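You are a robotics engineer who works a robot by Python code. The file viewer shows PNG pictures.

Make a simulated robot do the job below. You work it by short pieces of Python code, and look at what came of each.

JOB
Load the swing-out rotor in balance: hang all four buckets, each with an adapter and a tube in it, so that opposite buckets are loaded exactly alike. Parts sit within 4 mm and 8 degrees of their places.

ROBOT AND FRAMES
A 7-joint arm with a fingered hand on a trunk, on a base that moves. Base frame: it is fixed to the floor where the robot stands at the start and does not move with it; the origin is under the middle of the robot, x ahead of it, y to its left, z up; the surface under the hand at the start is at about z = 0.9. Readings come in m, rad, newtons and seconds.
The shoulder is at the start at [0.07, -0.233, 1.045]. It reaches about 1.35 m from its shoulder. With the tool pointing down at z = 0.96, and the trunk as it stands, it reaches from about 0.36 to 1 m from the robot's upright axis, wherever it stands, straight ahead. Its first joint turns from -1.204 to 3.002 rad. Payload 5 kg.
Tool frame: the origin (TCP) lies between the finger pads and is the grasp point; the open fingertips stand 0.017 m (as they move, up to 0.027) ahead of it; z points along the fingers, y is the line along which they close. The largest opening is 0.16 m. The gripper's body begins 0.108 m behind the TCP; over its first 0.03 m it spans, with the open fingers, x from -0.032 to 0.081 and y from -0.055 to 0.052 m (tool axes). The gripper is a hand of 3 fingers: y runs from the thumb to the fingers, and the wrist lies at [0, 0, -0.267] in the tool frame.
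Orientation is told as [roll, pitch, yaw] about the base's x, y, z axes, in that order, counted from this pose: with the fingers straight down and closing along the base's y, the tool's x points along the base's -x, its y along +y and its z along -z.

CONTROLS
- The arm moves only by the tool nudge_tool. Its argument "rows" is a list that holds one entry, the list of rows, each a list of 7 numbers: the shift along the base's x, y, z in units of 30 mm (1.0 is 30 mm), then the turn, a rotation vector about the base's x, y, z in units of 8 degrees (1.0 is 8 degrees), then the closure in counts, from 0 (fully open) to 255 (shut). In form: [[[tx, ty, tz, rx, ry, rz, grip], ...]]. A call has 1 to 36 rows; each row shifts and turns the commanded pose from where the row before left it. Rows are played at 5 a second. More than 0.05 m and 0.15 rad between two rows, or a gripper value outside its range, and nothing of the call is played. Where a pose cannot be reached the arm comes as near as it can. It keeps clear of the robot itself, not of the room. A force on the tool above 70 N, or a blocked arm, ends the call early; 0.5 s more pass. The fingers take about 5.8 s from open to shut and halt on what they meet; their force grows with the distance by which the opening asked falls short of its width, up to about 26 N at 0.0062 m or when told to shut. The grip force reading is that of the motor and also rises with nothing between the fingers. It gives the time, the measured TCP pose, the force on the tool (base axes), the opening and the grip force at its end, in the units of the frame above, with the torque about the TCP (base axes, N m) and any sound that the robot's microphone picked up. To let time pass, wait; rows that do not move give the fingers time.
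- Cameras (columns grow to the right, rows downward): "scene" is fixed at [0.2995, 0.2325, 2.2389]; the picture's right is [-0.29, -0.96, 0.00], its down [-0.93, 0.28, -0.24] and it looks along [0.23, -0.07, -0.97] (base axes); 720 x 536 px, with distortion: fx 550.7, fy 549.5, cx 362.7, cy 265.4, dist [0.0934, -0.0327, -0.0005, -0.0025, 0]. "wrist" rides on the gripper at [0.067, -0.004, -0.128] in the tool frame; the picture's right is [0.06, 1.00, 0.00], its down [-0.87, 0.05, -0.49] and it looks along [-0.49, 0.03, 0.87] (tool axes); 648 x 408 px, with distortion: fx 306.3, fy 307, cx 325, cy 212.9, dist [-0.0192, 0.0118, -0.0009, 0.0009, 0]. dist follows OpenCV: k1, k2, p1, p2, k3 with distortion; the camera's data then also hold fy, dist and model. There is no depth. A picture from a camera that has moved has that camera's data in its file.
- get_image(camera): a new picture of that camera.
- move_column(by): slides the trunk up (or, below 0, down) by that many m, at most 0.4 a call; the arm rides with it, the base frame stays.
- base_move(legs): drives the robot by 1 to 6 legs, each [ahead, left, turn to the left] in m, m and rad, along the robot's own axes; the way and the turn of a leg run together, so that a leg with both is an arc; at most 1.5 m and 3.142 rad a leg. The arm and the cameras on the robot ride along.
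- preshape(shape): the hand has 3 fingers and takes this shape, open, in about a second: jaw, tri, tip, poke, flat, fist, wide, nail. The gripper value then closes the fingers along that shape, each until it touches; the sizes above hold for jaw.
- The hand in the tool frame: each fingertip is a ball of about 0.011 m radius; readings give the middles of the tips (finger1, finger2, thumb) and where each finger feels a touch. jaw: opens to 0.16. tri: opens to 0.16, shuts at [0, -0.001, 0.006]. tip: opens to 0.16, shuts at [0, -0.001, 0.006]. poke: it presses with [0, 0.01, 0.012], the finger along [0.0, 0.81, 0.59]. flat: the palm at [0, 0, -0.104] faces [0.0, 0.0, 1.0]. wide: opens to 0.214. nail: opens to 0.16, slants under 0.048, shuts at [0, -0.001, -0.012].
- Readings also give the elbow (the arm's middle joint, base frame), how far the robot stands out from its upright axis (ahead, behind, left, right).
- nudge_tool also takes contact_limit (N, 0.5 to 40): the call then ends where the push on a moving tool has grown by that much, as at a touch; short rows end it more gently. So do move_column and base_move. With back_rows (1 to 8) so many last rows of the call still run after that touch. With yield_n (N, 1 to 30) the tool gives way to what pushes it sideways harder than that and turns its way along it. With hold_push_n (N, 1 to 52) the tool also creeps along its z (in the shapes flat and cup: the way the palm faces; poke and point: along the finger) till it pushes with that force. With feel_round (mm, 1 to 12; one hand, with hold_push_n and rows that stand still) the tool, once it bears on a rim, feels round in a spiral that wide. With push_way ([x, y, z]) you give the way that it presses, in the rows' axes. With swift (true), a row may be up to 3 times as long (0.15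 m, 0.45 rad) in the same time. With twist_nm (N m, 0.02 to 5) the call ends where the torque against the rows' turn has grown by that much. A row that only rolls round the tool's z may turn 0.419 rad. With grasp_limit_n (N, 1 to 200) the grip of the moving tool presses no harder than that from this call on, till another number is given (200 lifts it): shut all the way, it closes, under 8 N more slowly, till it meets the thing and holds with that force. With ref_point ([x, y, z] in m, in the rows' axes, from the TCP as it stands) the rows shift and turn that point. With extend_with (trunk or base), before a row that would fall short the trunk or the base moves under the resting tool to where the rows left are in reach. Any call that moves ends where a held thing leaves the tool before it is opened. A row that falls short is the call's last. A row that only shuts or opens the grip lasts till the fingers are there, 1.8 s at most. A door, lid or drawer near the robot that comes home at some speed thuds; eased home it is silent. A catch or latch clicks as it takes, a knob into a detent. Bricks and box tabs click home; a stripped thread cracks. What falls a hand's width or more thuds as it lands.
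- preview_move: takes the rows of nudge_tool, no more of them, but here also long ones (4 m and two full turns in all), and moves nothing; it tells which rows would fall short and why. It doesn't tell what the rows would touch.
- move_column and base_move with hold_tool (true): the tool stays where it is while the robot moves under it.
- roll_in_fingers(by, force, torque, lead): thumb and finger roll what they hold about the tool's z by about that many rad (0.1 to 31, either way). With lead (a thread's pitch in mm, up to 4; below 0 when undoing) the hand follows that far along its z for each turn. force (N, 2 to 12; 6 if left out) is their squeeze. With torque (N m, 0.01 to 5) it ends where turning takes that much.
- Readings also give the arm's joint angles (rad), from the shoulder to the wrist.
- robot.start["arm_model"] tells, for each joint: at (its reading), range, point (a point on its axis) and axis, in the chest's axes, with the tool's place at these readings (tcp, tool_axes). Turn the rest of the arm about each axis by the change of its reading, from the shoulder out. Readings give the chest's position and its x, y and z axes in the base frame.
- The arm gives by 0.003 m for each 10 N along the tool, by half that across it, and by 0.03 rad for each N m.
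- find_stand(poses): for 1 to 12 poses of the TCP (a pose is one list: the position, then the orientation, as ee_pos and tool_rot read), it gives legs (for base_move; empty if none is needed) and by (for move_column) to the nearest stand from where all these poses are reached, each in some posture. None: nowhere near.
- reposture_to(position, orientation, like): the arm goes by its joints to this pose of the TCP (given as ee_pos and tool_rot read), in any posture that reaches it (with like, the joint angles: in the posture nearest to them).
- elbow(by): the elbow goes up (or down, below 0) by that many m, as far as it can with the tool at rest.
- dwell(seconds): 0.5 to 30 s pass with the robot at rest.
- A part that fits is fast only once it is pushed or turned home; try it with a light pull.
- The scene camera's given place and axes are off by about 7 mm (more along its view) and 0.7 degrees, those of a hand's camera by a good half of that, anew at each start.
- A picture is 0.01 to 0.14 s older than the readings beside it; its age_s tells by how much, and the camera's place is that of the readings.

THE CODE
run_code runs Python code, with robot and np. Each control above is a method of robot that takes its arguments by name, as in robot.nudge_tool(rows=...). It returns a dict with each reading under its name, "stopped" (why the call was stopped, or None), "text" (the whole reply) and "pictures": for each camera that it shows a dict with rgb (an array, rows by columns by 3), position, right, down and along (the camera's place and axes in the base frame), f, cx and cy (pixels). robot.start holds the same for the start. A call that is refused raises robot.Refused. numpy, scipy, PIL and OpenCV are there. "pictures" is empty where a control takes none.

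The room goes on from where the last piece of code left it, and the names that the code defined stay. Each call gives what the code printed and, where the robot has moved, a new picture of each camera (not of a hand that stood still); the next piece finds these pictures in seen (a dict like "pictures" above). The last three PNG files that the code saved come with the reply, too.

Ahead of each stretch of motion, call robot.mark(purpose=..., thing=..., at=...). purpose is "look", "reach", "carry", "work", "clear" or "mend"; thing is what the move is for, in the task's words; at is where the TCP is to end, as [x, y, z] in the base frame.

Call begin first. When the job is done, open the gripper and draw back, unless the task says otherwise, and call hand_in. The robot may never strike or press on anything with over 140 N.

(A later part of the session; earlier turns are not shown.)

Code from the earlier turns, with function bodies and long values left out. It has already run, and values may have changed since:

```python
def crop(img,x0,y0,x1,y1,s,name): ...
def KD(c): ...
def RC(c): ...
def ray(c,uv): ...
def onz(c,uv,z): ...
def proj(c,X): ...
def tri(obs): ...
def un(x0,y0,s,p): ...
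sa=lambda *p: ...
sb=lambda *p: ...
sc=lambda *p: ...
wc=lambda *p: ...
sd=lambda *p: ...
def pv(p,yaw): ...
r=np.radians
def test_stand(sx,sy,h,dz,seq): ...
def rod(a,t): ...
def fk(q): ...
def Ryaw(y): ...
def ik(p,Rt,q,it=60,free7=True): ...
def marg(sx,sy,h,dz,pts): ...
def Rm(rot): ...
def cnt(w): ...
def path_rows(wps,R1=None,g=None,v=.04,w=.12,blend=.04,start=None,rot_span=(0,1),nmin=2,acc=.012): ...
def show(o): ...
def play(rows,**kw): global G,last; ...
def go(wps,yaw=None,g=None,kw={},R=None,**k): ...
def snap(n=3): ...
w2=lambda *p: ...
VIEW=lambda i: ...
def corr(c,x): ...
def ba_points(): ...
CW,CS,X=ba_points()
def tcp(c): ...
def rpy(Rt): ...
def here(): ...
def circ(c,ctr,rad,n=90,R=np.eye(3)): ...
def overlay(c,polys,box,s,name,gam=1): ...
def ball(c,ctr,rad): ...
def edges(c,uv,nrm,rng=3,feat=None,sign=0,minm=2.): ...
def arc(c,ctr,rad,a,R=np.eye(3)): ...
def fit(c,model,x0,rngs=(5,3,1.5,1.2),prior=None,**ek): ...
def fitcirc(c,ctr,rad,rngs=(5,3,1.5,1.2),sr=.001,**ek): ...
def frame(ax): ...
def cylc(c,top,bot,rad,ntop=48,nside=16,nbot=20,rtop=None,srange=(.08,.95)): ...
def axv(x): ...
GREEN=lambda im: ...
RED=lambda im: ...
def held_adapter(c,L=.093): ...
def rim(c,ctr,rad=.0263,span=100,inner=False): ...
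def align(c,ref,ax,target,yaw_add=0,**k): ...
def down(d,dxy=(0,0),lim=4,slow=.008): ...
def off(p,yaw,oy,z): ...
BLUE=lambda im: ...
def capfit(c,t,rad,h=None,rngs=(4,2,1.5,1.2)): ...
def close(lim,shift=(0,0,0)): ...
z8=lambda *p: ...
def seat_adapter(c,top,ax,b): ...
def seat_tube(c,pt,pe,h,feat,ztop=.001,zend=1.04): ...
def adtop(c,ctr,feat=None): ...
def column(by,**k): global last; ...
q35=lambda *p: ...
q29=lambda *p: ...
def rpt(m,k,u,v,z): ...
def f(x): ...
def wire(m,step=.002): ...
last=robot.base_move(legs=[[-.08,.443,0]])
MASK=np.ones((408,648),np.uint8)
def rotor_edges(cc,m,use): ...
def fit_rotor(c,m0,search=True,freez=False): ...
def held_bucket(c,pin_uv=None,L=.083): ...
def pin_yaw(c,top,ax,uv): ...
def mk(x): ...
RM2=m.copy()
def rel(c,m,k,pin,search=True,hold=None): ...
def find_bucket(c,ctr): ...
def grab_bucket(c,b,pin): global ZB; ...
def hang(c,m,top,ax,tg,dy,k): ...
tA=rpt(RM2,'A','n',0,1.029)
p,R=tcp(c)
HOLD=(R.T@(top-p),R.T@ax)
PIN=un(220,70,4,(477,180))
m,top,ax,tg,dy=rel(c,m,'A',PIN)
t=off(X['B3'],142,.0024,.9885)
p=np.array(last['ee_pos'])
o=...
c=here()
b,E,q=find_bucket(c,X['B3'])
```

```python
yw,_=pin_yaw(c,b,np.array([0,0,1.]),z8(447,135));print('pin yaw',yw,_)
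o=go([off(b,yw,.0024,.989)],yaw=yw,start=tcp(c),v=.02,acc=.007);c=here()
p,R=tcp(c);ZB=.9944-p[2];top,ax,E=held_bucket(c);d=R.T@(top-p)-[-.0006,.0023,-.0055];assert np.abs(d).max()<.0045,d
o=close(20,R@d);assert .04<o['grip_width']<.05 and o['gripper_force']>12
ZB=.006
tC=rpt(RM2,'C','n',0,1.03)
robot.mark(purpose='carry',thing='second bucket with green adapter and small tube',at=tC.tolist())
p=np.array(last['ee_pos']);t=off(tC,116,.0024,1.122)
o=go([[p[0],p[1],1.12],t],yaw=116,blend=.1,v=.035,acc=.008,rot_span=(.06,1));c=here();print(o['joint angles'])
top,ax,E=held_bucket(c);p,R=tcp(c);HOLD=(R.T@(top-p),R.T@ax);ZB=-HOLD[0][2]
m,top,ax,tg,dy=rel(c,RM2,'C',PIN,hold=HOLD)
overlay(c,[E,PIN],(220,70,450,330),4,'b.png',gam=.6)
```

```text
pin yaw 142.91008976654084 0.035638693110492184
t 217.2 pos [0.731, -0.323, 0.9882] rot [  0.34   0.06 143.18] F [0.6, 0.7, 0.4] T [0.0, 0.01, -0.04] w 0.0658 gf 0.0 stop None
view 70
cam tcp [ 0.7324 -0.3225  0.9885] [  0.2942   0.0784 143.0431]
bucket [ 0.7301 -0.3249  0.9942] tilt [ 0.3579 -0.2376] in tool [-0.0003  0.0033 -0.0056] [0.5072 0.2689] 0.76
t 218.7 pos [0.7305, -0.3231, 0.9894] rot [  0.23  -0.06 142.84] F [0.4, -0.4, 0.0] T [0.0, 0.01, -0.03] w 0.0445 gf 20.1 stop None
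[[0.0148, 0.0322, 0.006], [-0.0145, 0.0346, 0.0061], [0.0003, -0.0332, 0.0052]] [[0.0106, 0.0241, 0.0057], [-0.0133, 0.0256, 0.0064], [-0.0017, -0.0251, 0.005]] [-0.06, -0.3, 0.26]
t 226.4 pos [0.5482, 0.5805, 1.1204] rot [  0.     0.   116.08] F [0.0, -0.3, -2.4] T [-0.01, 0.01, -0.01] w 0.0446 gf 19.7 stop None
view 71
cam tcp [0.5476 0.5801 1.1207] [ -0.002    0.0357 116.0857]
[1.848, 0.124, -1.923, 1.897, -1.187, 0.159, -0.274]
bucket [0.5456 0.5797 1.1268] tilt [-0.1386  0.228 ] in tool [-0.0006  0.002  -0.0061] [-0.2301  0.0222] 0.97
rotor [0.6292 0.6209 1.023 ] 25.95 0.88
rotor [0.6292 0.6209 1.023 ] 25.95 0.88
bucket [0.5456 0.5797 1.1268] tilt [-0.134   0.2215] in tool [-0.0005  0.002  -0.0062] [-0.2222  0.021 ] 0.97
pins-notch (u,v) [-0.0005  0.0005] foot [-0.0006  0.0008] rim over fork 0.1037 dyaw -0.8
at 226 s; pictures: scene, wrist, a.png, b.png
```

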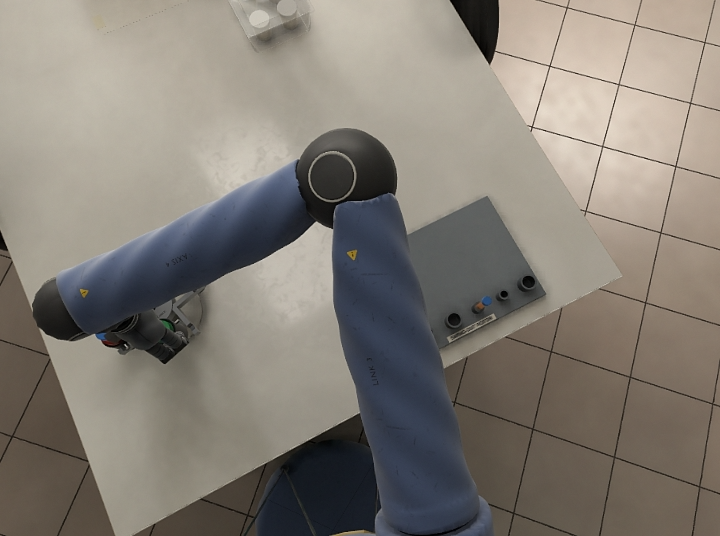

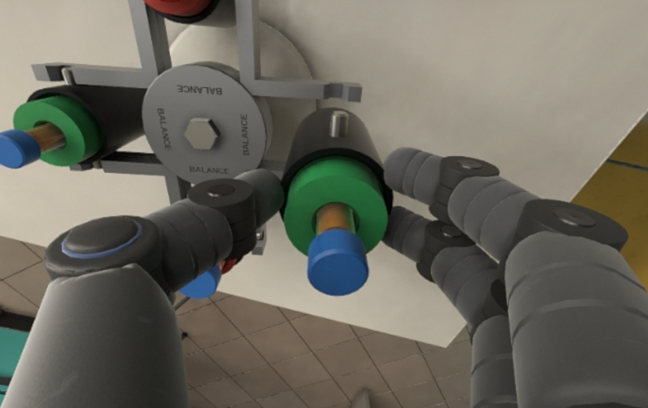

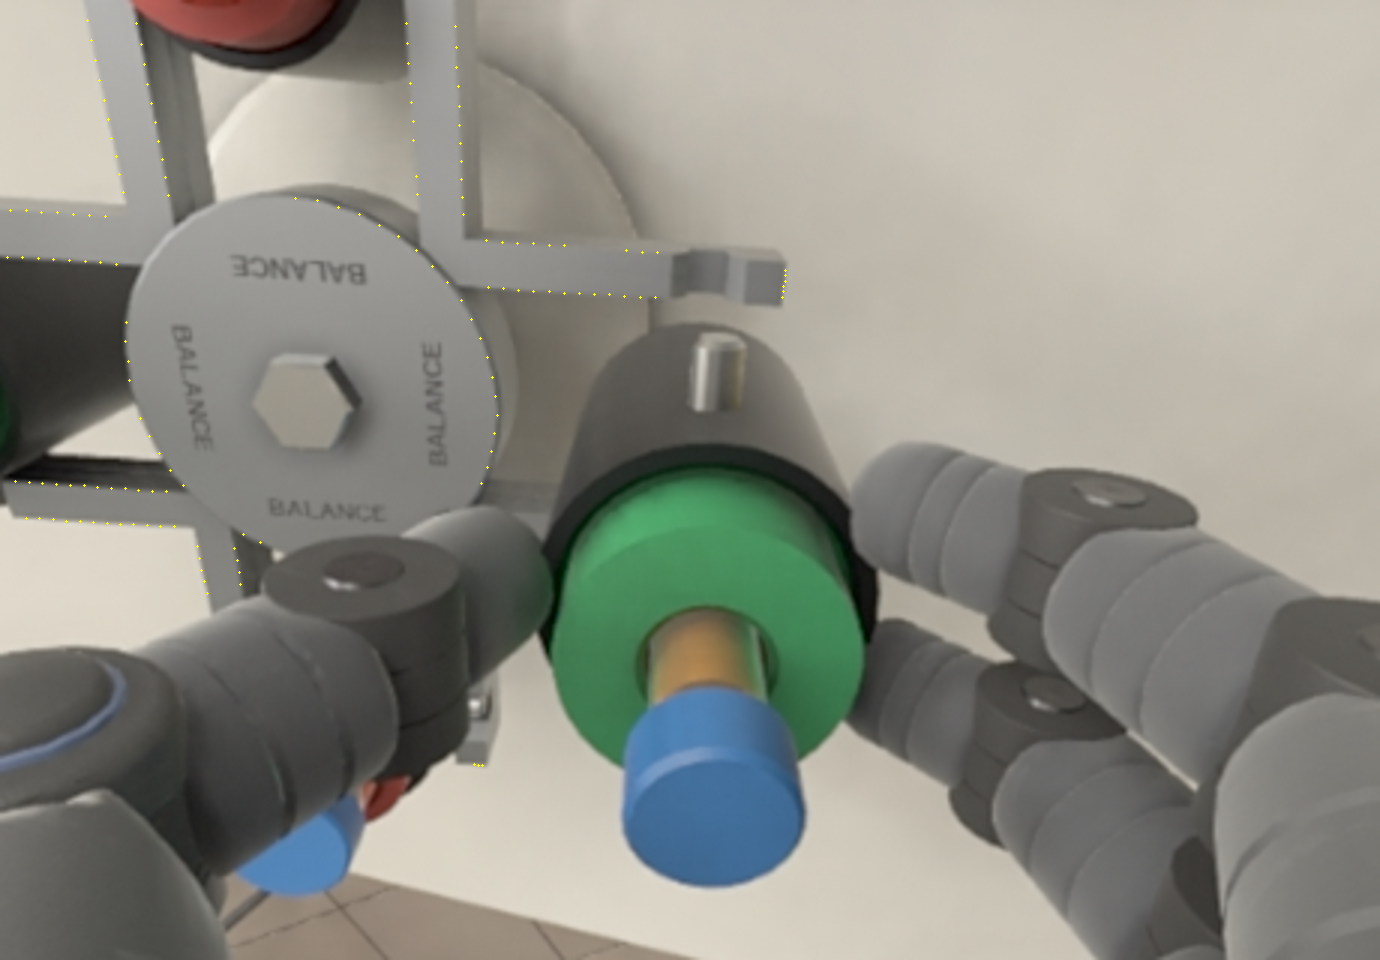

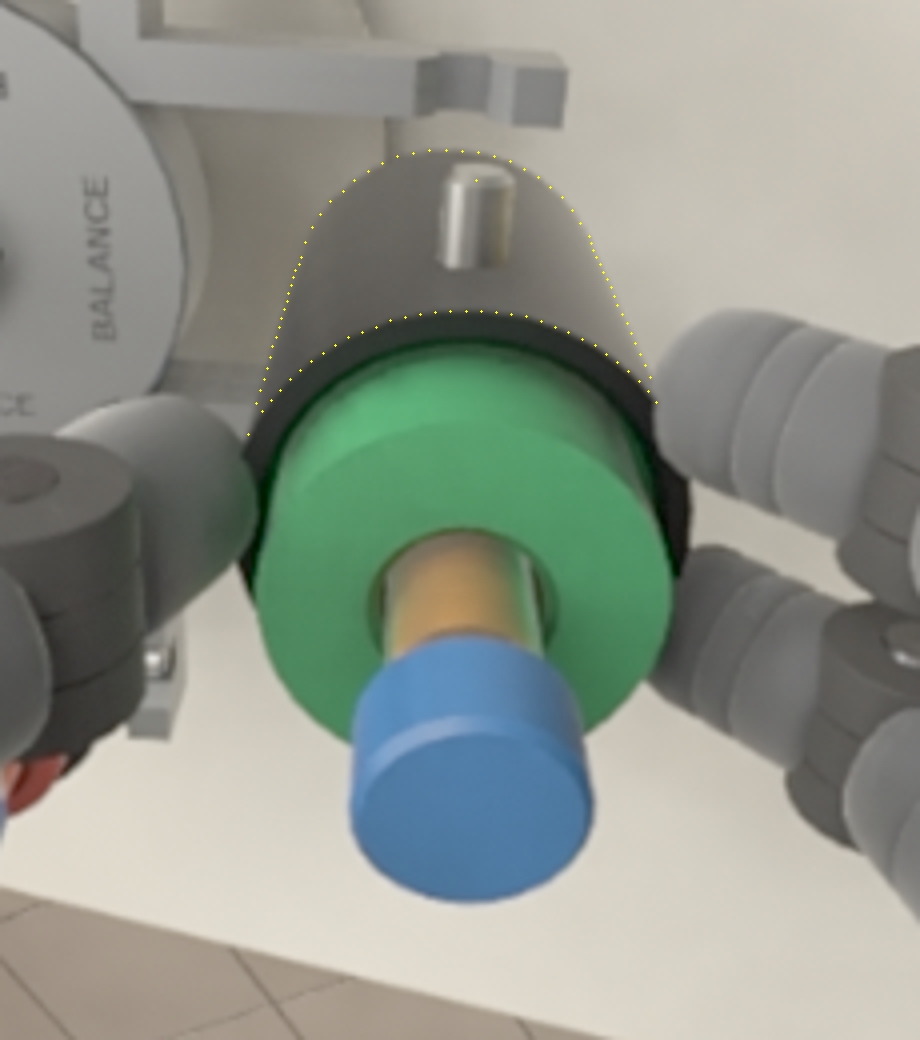

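```python
PIN=un(220,70,4,(481,179))
m,top,ax,tg,dy=rel(c,m,'C',PIN,False,hold=HOLD)
c,m,top,ax,tg,dy=hang(c,m,top,ax,tg,dy,'C')
```

```text
rotor [0.6292 0.6209 1.023 ] 25.95 0.88
rotor [0.6292 0.6209 1.023 ] 25.95 0.88
bucket [0.5456 0.5797 1.1268] tilt [-0.134   0.2215] in tool [-0.0005  0.002  -0.0062] [-0.2222  0.021 ] 0.97
pins-notch (u,v) [-0.0005  0.0005] foot [-0.0006  0.0008] rim over fork 0.1037 dyaw -0.09
t 227.5 pos [0.5473, 0.5818, 1.104] rot [  0.     0.   116.08] F [-0.1, -0.4, -3.2] T [-0.02, 0.01, 0.01] w 0.0446 gf 19.9 stop None
view 72
cam tcp [0.5471 0.5822 1.1045] [  0.0684  -0.0788 116.1188]
rotor [0.6295 0.622  1.0229] 25.96 0.89
rotor [0.6295 0.622  1.0229] 25.96 0.89
bucket [0.5451 0.5818 1.1106] tilt [0.0436 0.0804] in tool [-0.0006  0.002  -0.0061] [-0.1319 -0.0062] 0.98
pins-notch (u,v) [-0.0002 -0.0007] foot [-0.0001 -0.0006] rim over fork 0.0877 dyaw -0.11
t 230.6 pos [0.5477, 0.5811, 1.0458] rot [  0.     0.   116.08] F [0.3, 0.1, -3.1] T [-0.04, -0.01, 0.0] w 0.0446 gf 20.1 stop None
view 73
cam tcp [0.5468 0.5805 1.045 ] [  0.0456   0.0316 116.1682]
rotor [0.629  0.6211 1.0225] 26.0 0.89
rotor [0.629  0.6211 1.0225] 26.0 0.89
bucket [0.5447 0.5802 1.0509] tilt [ 0.6645 -0.2954] in tool [-0.0007  0.0021 -0.006 ] [ 0.5897 -0.4205] 0.73
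pins-notch (u,v) [-0.0001  0.0001] foot [-0.      0.0003] rim over fork 0.0286 dyaw -0.11
t 233.0 pos [0.5459, 0.58, 1.029] rot [  0.     0.   116.08] F [1.4, -1.7, -1.2] T [0.0, 0.0, -0.01] w 0.0446 gf 19.9 stop stopped in row 9: the force on the tool changed by as much as was asked; the commanded pose now lies on the row's line, as far along as the tool got
view 74
cam tcp [0.5461 0.5808 1.0291] [  0.0505   0.0086 116.0495]
[[0.0148, 0.0322, 0.006], [-0.0145, 0.0346, 0.0061], [0.0003, -0.0333, 0.005]] [[0.011, 0.0248, 0.006], [-0.0133, 0.0256, 0.0056], [-0.0024, -0.0243, 0.0045]]
rotor [0.6293 0.6214 1.0218] 25.89 0.88
rotor [0.6293 0.6214 1.0218] 25.89 0.88
bucket [0.544  0.5805 1.0351] tilt [ 1.1264 -0.8599] in tool [-0.0007  0.002  -0.006 ] [ 1.2754 -0.5837] 0.67
pins-notch (u,v) [ 0.0008 -0.0003] foot [ 0.0009 -0.    ] rim over fork 0.0134 dyaw -0.11
at 233 s; pictures: scene, wrist, a.png
```

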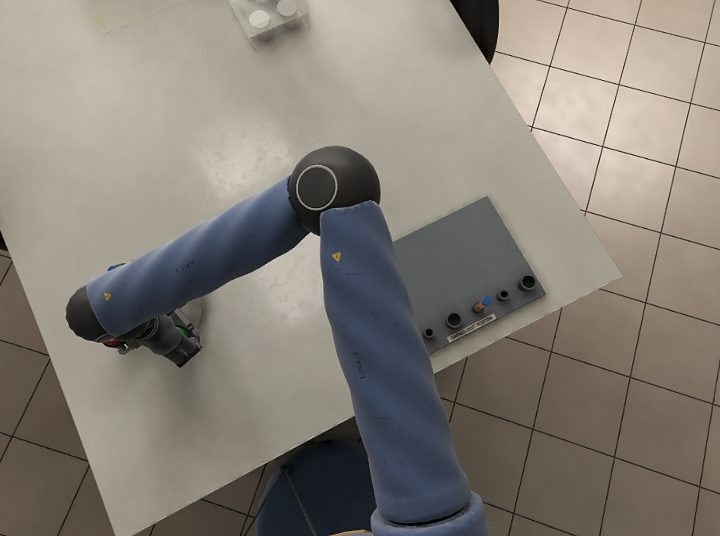

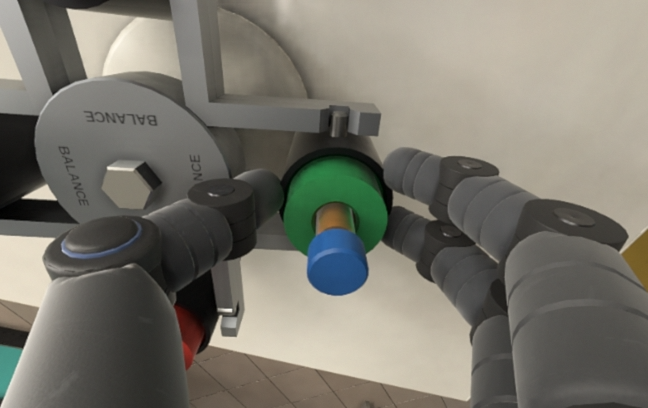

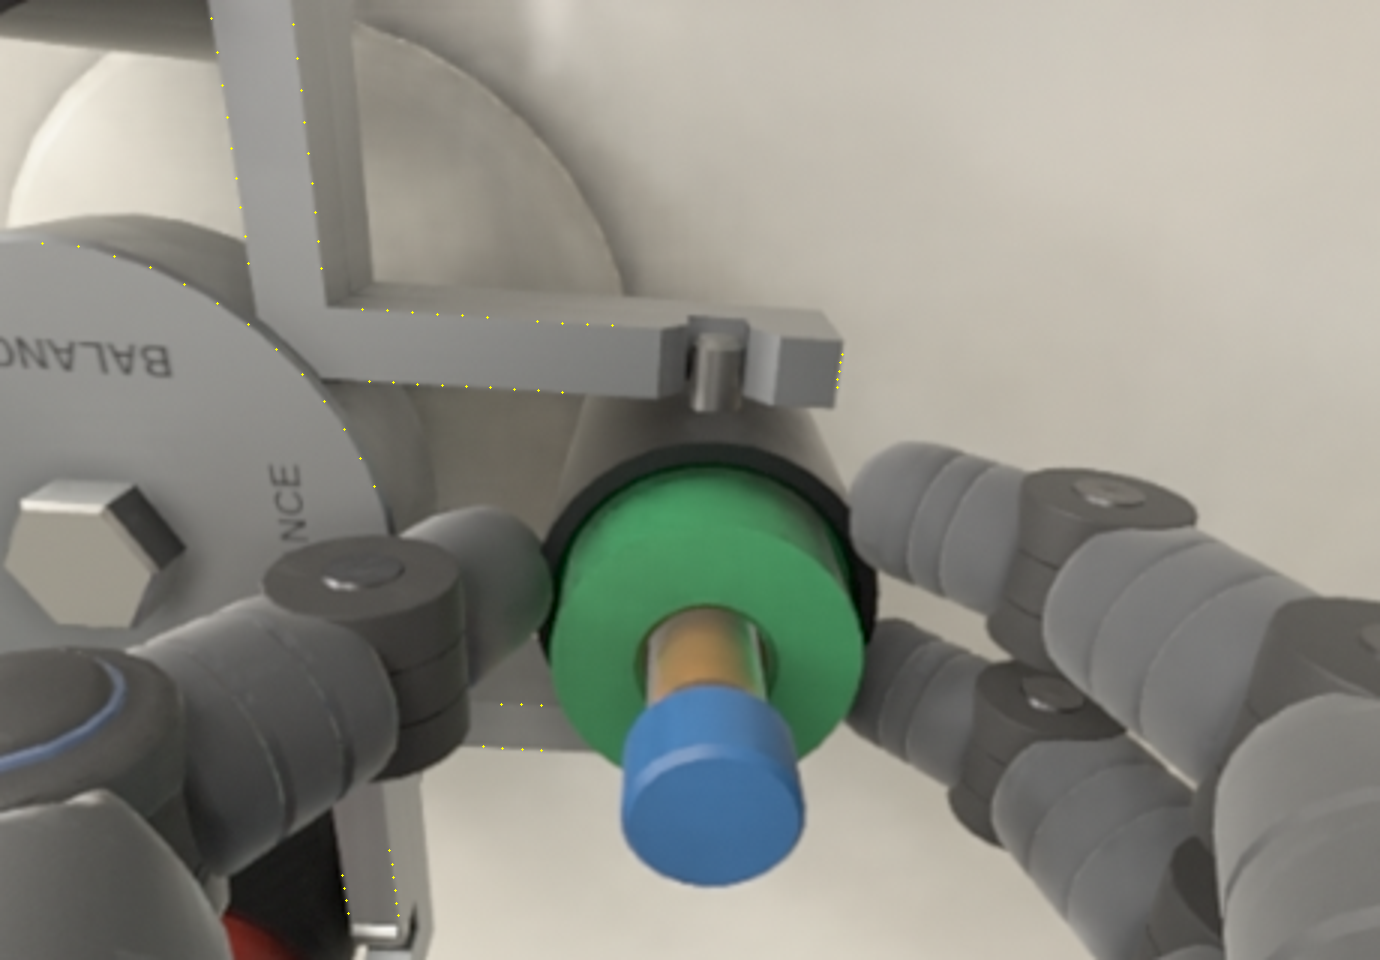

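```python
robot.mark(purpose='clear',thing='loaded rotor',at=[.66,.40,1.2])
o=play([[0,0,0,0,0,0,cnt(.052)]]);c=here();print(o['fingertips'],o.get('touch'),o.get('mean force'))
m,top,ax,tg,dy=rel(c,m,'C',PIN)
assert abs(top[2]-m[3]-.013)<.002
p=np.array(last['ee_pos'])
o=go([[p[0],p[1],1.16],[.66,.40,1.2]],yaw=100,g=lambda u:cnt(.052) if u<.2 else 0,blend=.045,rot_span=(.33,1),v=.03)
o=play([[0,0,0,0,0,0,0]]*8);c=here()
crop(c['rgb'],210,180,460,408,5,'b.png')
SS=[robot.get_image(camera='scene')['pictures']['scene'] for i in range(3)];s_=dict(SS[0]);s_['rgb']=np.mean([x['rgb'] for x in SS],0)
crop(s_['rgb'],85,245,225,370,8,'c.png')
```

```text
t 233.9 pos [0.5455, 0.5801, 1.029] rot [  0.     0.   116.08] F [0.7, -0.4, 0.1] T [0.02, 0.05, -0.02] w 0.0505 gf 0.0 stop None
view 75
cam tcp [0.5456 0.5809 1.0291] [  0.0663  -0.0099 116.1299]
[[0.0148, 0.0363, 0.0057], [-0.0145, 0.0369, 0.0067], [-0.0006, -0.0377, 0.0051]] None [1.33, -1.0, -0.22]
rotor [0.6293 0.6213 1.0218] 25.87 0.84
rotor [0.6293 0.6213 1.0218] 25.87 0.84
bucket [0.5441 0.5803 1.0352] tilt [ 1.4065 -1.1414] in tool [-0.0001  0.0016 -0.006 ] [ 1.6335 -0.6934] 0.67
pins-notch (u,v) [ 0.0011 -0.0008] foot [ 0.0019 -0.0027] rim over fork 0.0134 dyaw 0.19
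t 237.8 pos [0.66, 0.4009, 1.1996] rot [ -0.06  -0.17 100.27] F [0.2, 0.5, 0.6] T [0.02, 0.01, -0.02] w 0.159 gf 0.0 stop None
t 239.5 pos [0.66, 0.401, 1.1996] rot [ -0.06  -0.17 100.27] F [0.4, -0.3, -0.3] T [-0.02, -0.01, 0.0] w 0.159 gf 0.0 stop None
view 76
cam tcp [0.6605 0.401  1.1995] [ -0.1077  -0.1995 100.1622]
at 240 s; pictures: scene, wrist, a.png, b.png, c.png
```

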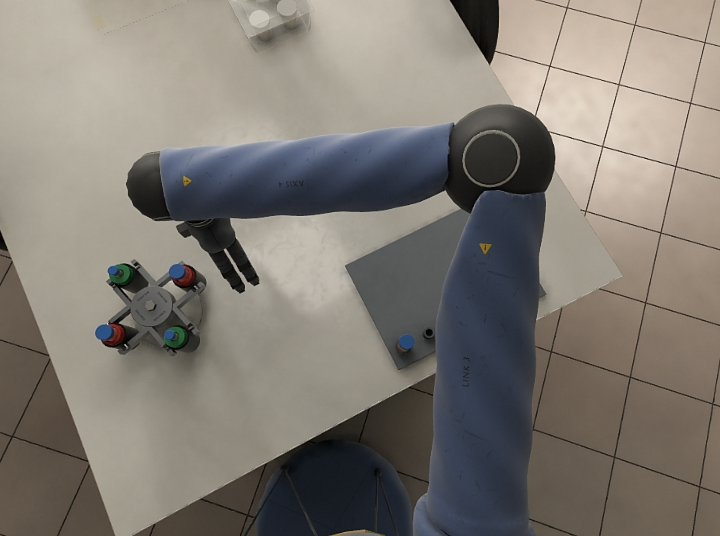

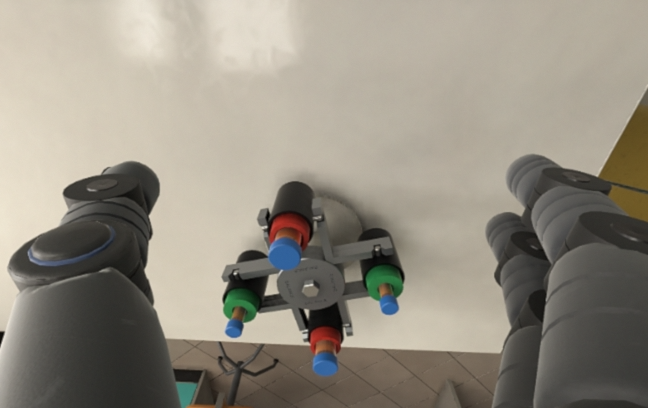

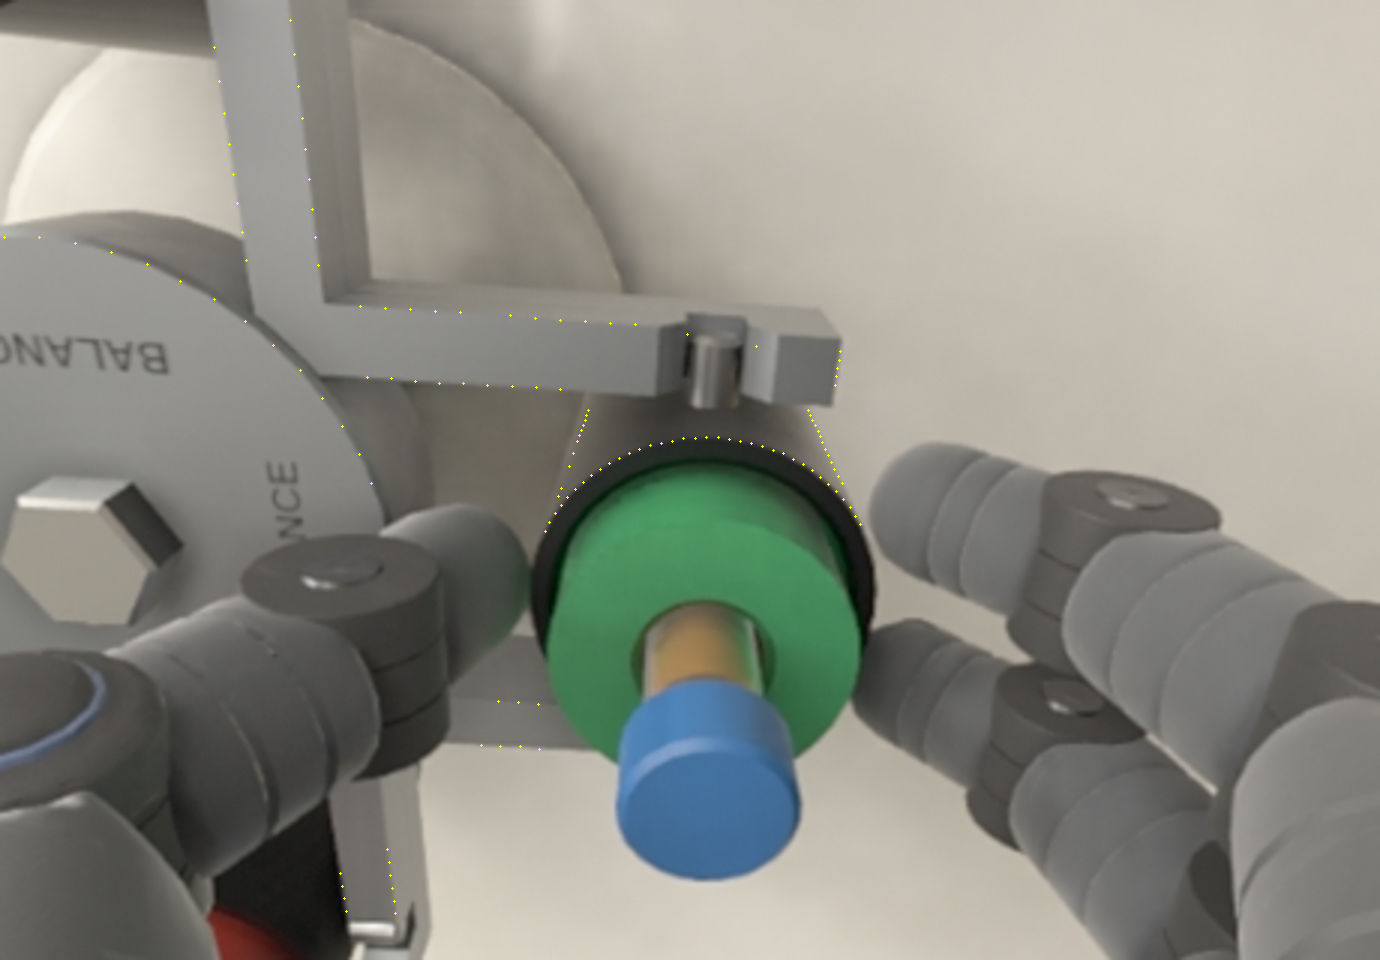

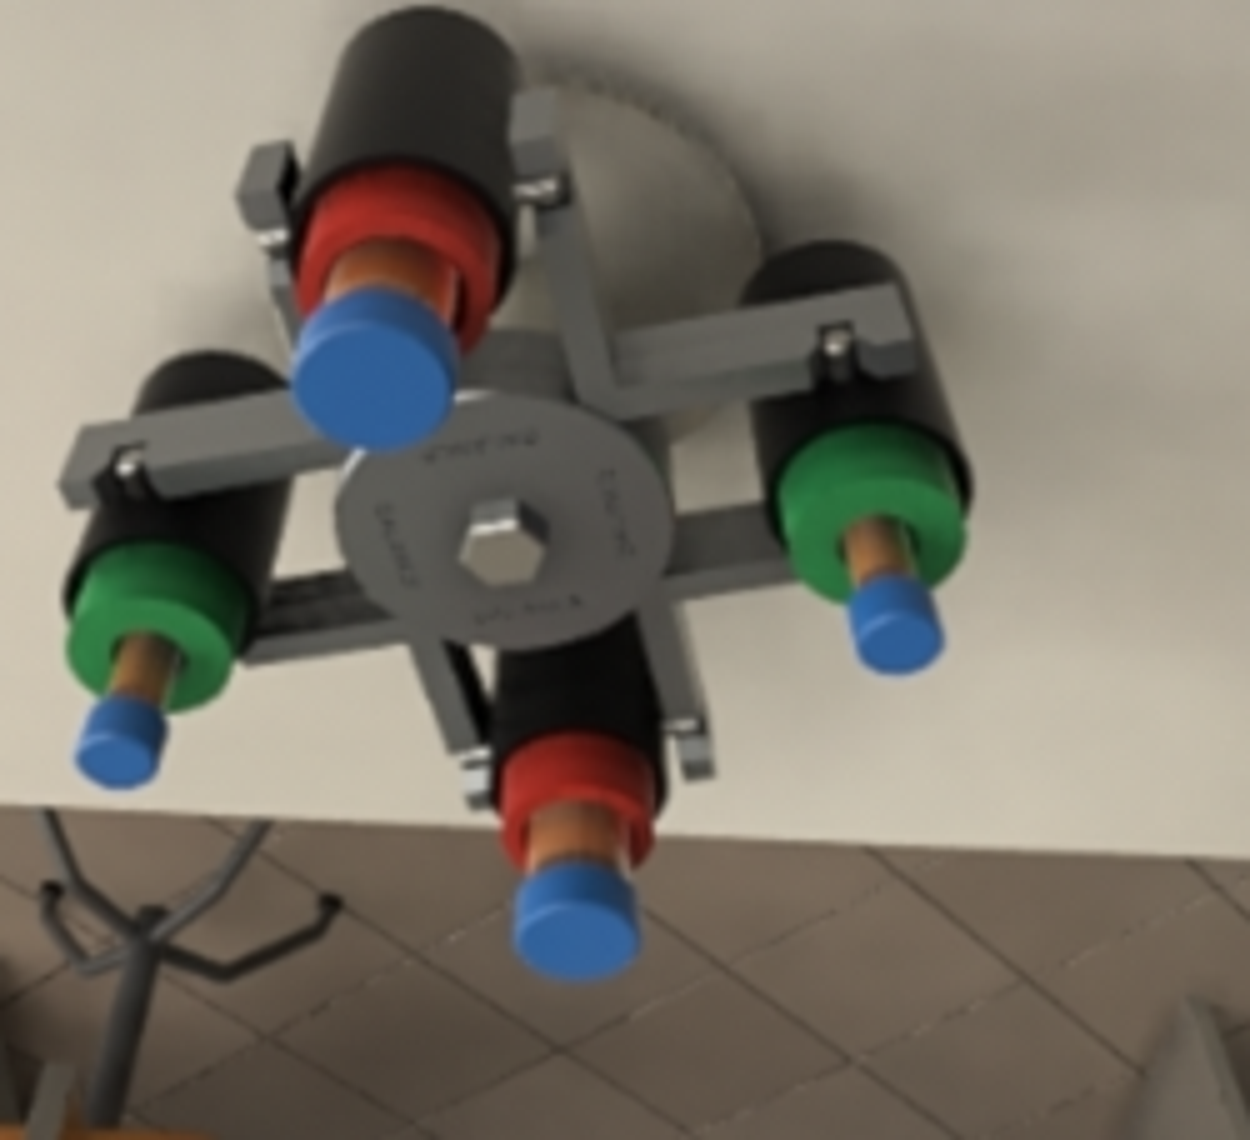

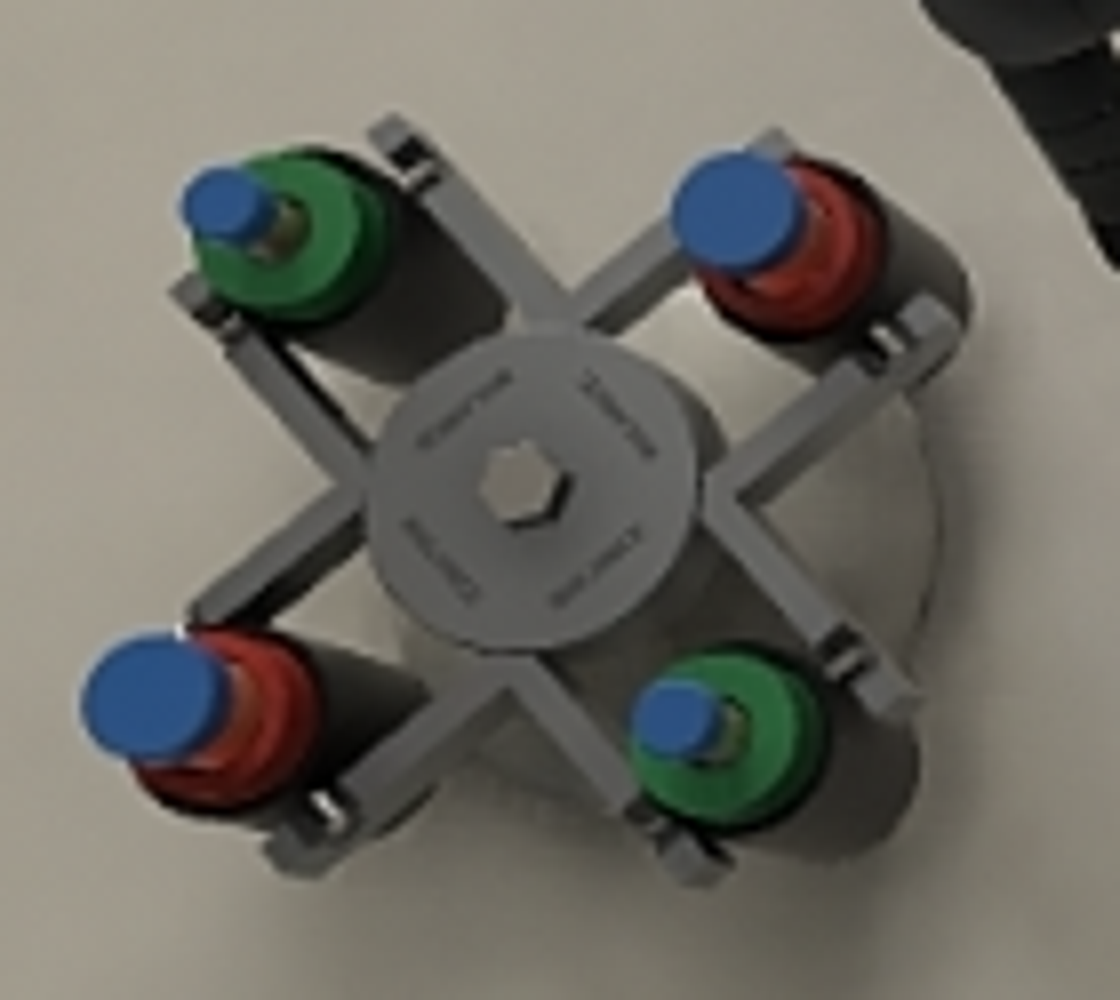

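```python
c=here();cc=corr(c,CW);MASK0=MASK.copy();MASK[:]=1
m,E=fit_rotor(c,RM2,True,False);EE=[E]
for k,rad in [('A',.0101),('C',.0101),('B',.0161),('D',.0161)]:
    n=rpt(m,k,'n',0,'t');pinc=n+[0,0,.013-.019]
    x,E,q=capfit(c,n+[0,0,.013+.047],rad,rngs=(5,3,1.5,1.2));EE.append(E)
    d=x[:2]-n[:2];print(k,'cap offset mm',np.round(d*1000,1),'lean deg',round(np.degrees(np.linalg.norm(d)/.066),1),'r',round(x[2],4),round(q,2))
    EE.append(cylc(cc,n+[0,0,.013],n+[0,0,-.07],.0263)[0]);EE.append(circ(cc,n+[0,0,.0277],.0214,40))
overlay(c,EE,(210,170,430,390),5,'a.png',gam=.7)
```

```text
view 77
cam tcp [0.6605 0.401  1.1995] [ -0.1077  -0.1995 100.1622]
rotor [0.6297 0.6198 1.023 ] 25.94 0.75
A cap offset mm [-0.2  0.7] lean deg 0.6 r 0.0094 1.0
C cap offset mm [-0.2  0.1] lean deg 0.2 r 0.0095 1.0
B cap offset mm [ 2.6 -0.2] lean deg 2.2 r 0.0161 0.97
D cap offset mm [ 1.1 -0.4] lean deg 1.0 r 0.016 0.99
at 240 s; pictures: a.png
```

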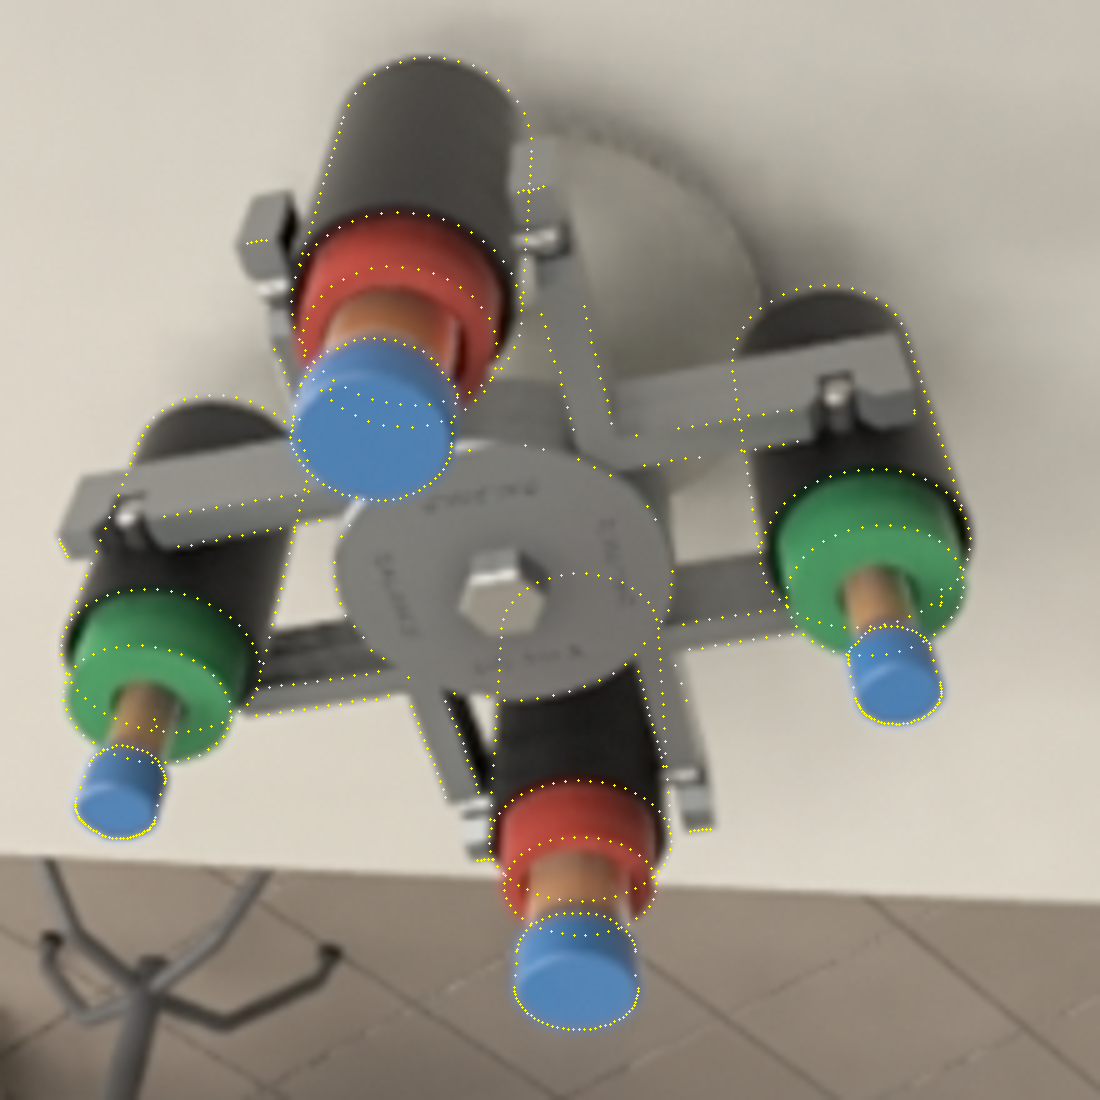

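Request:
hand_in()

```text
Handed in.
```

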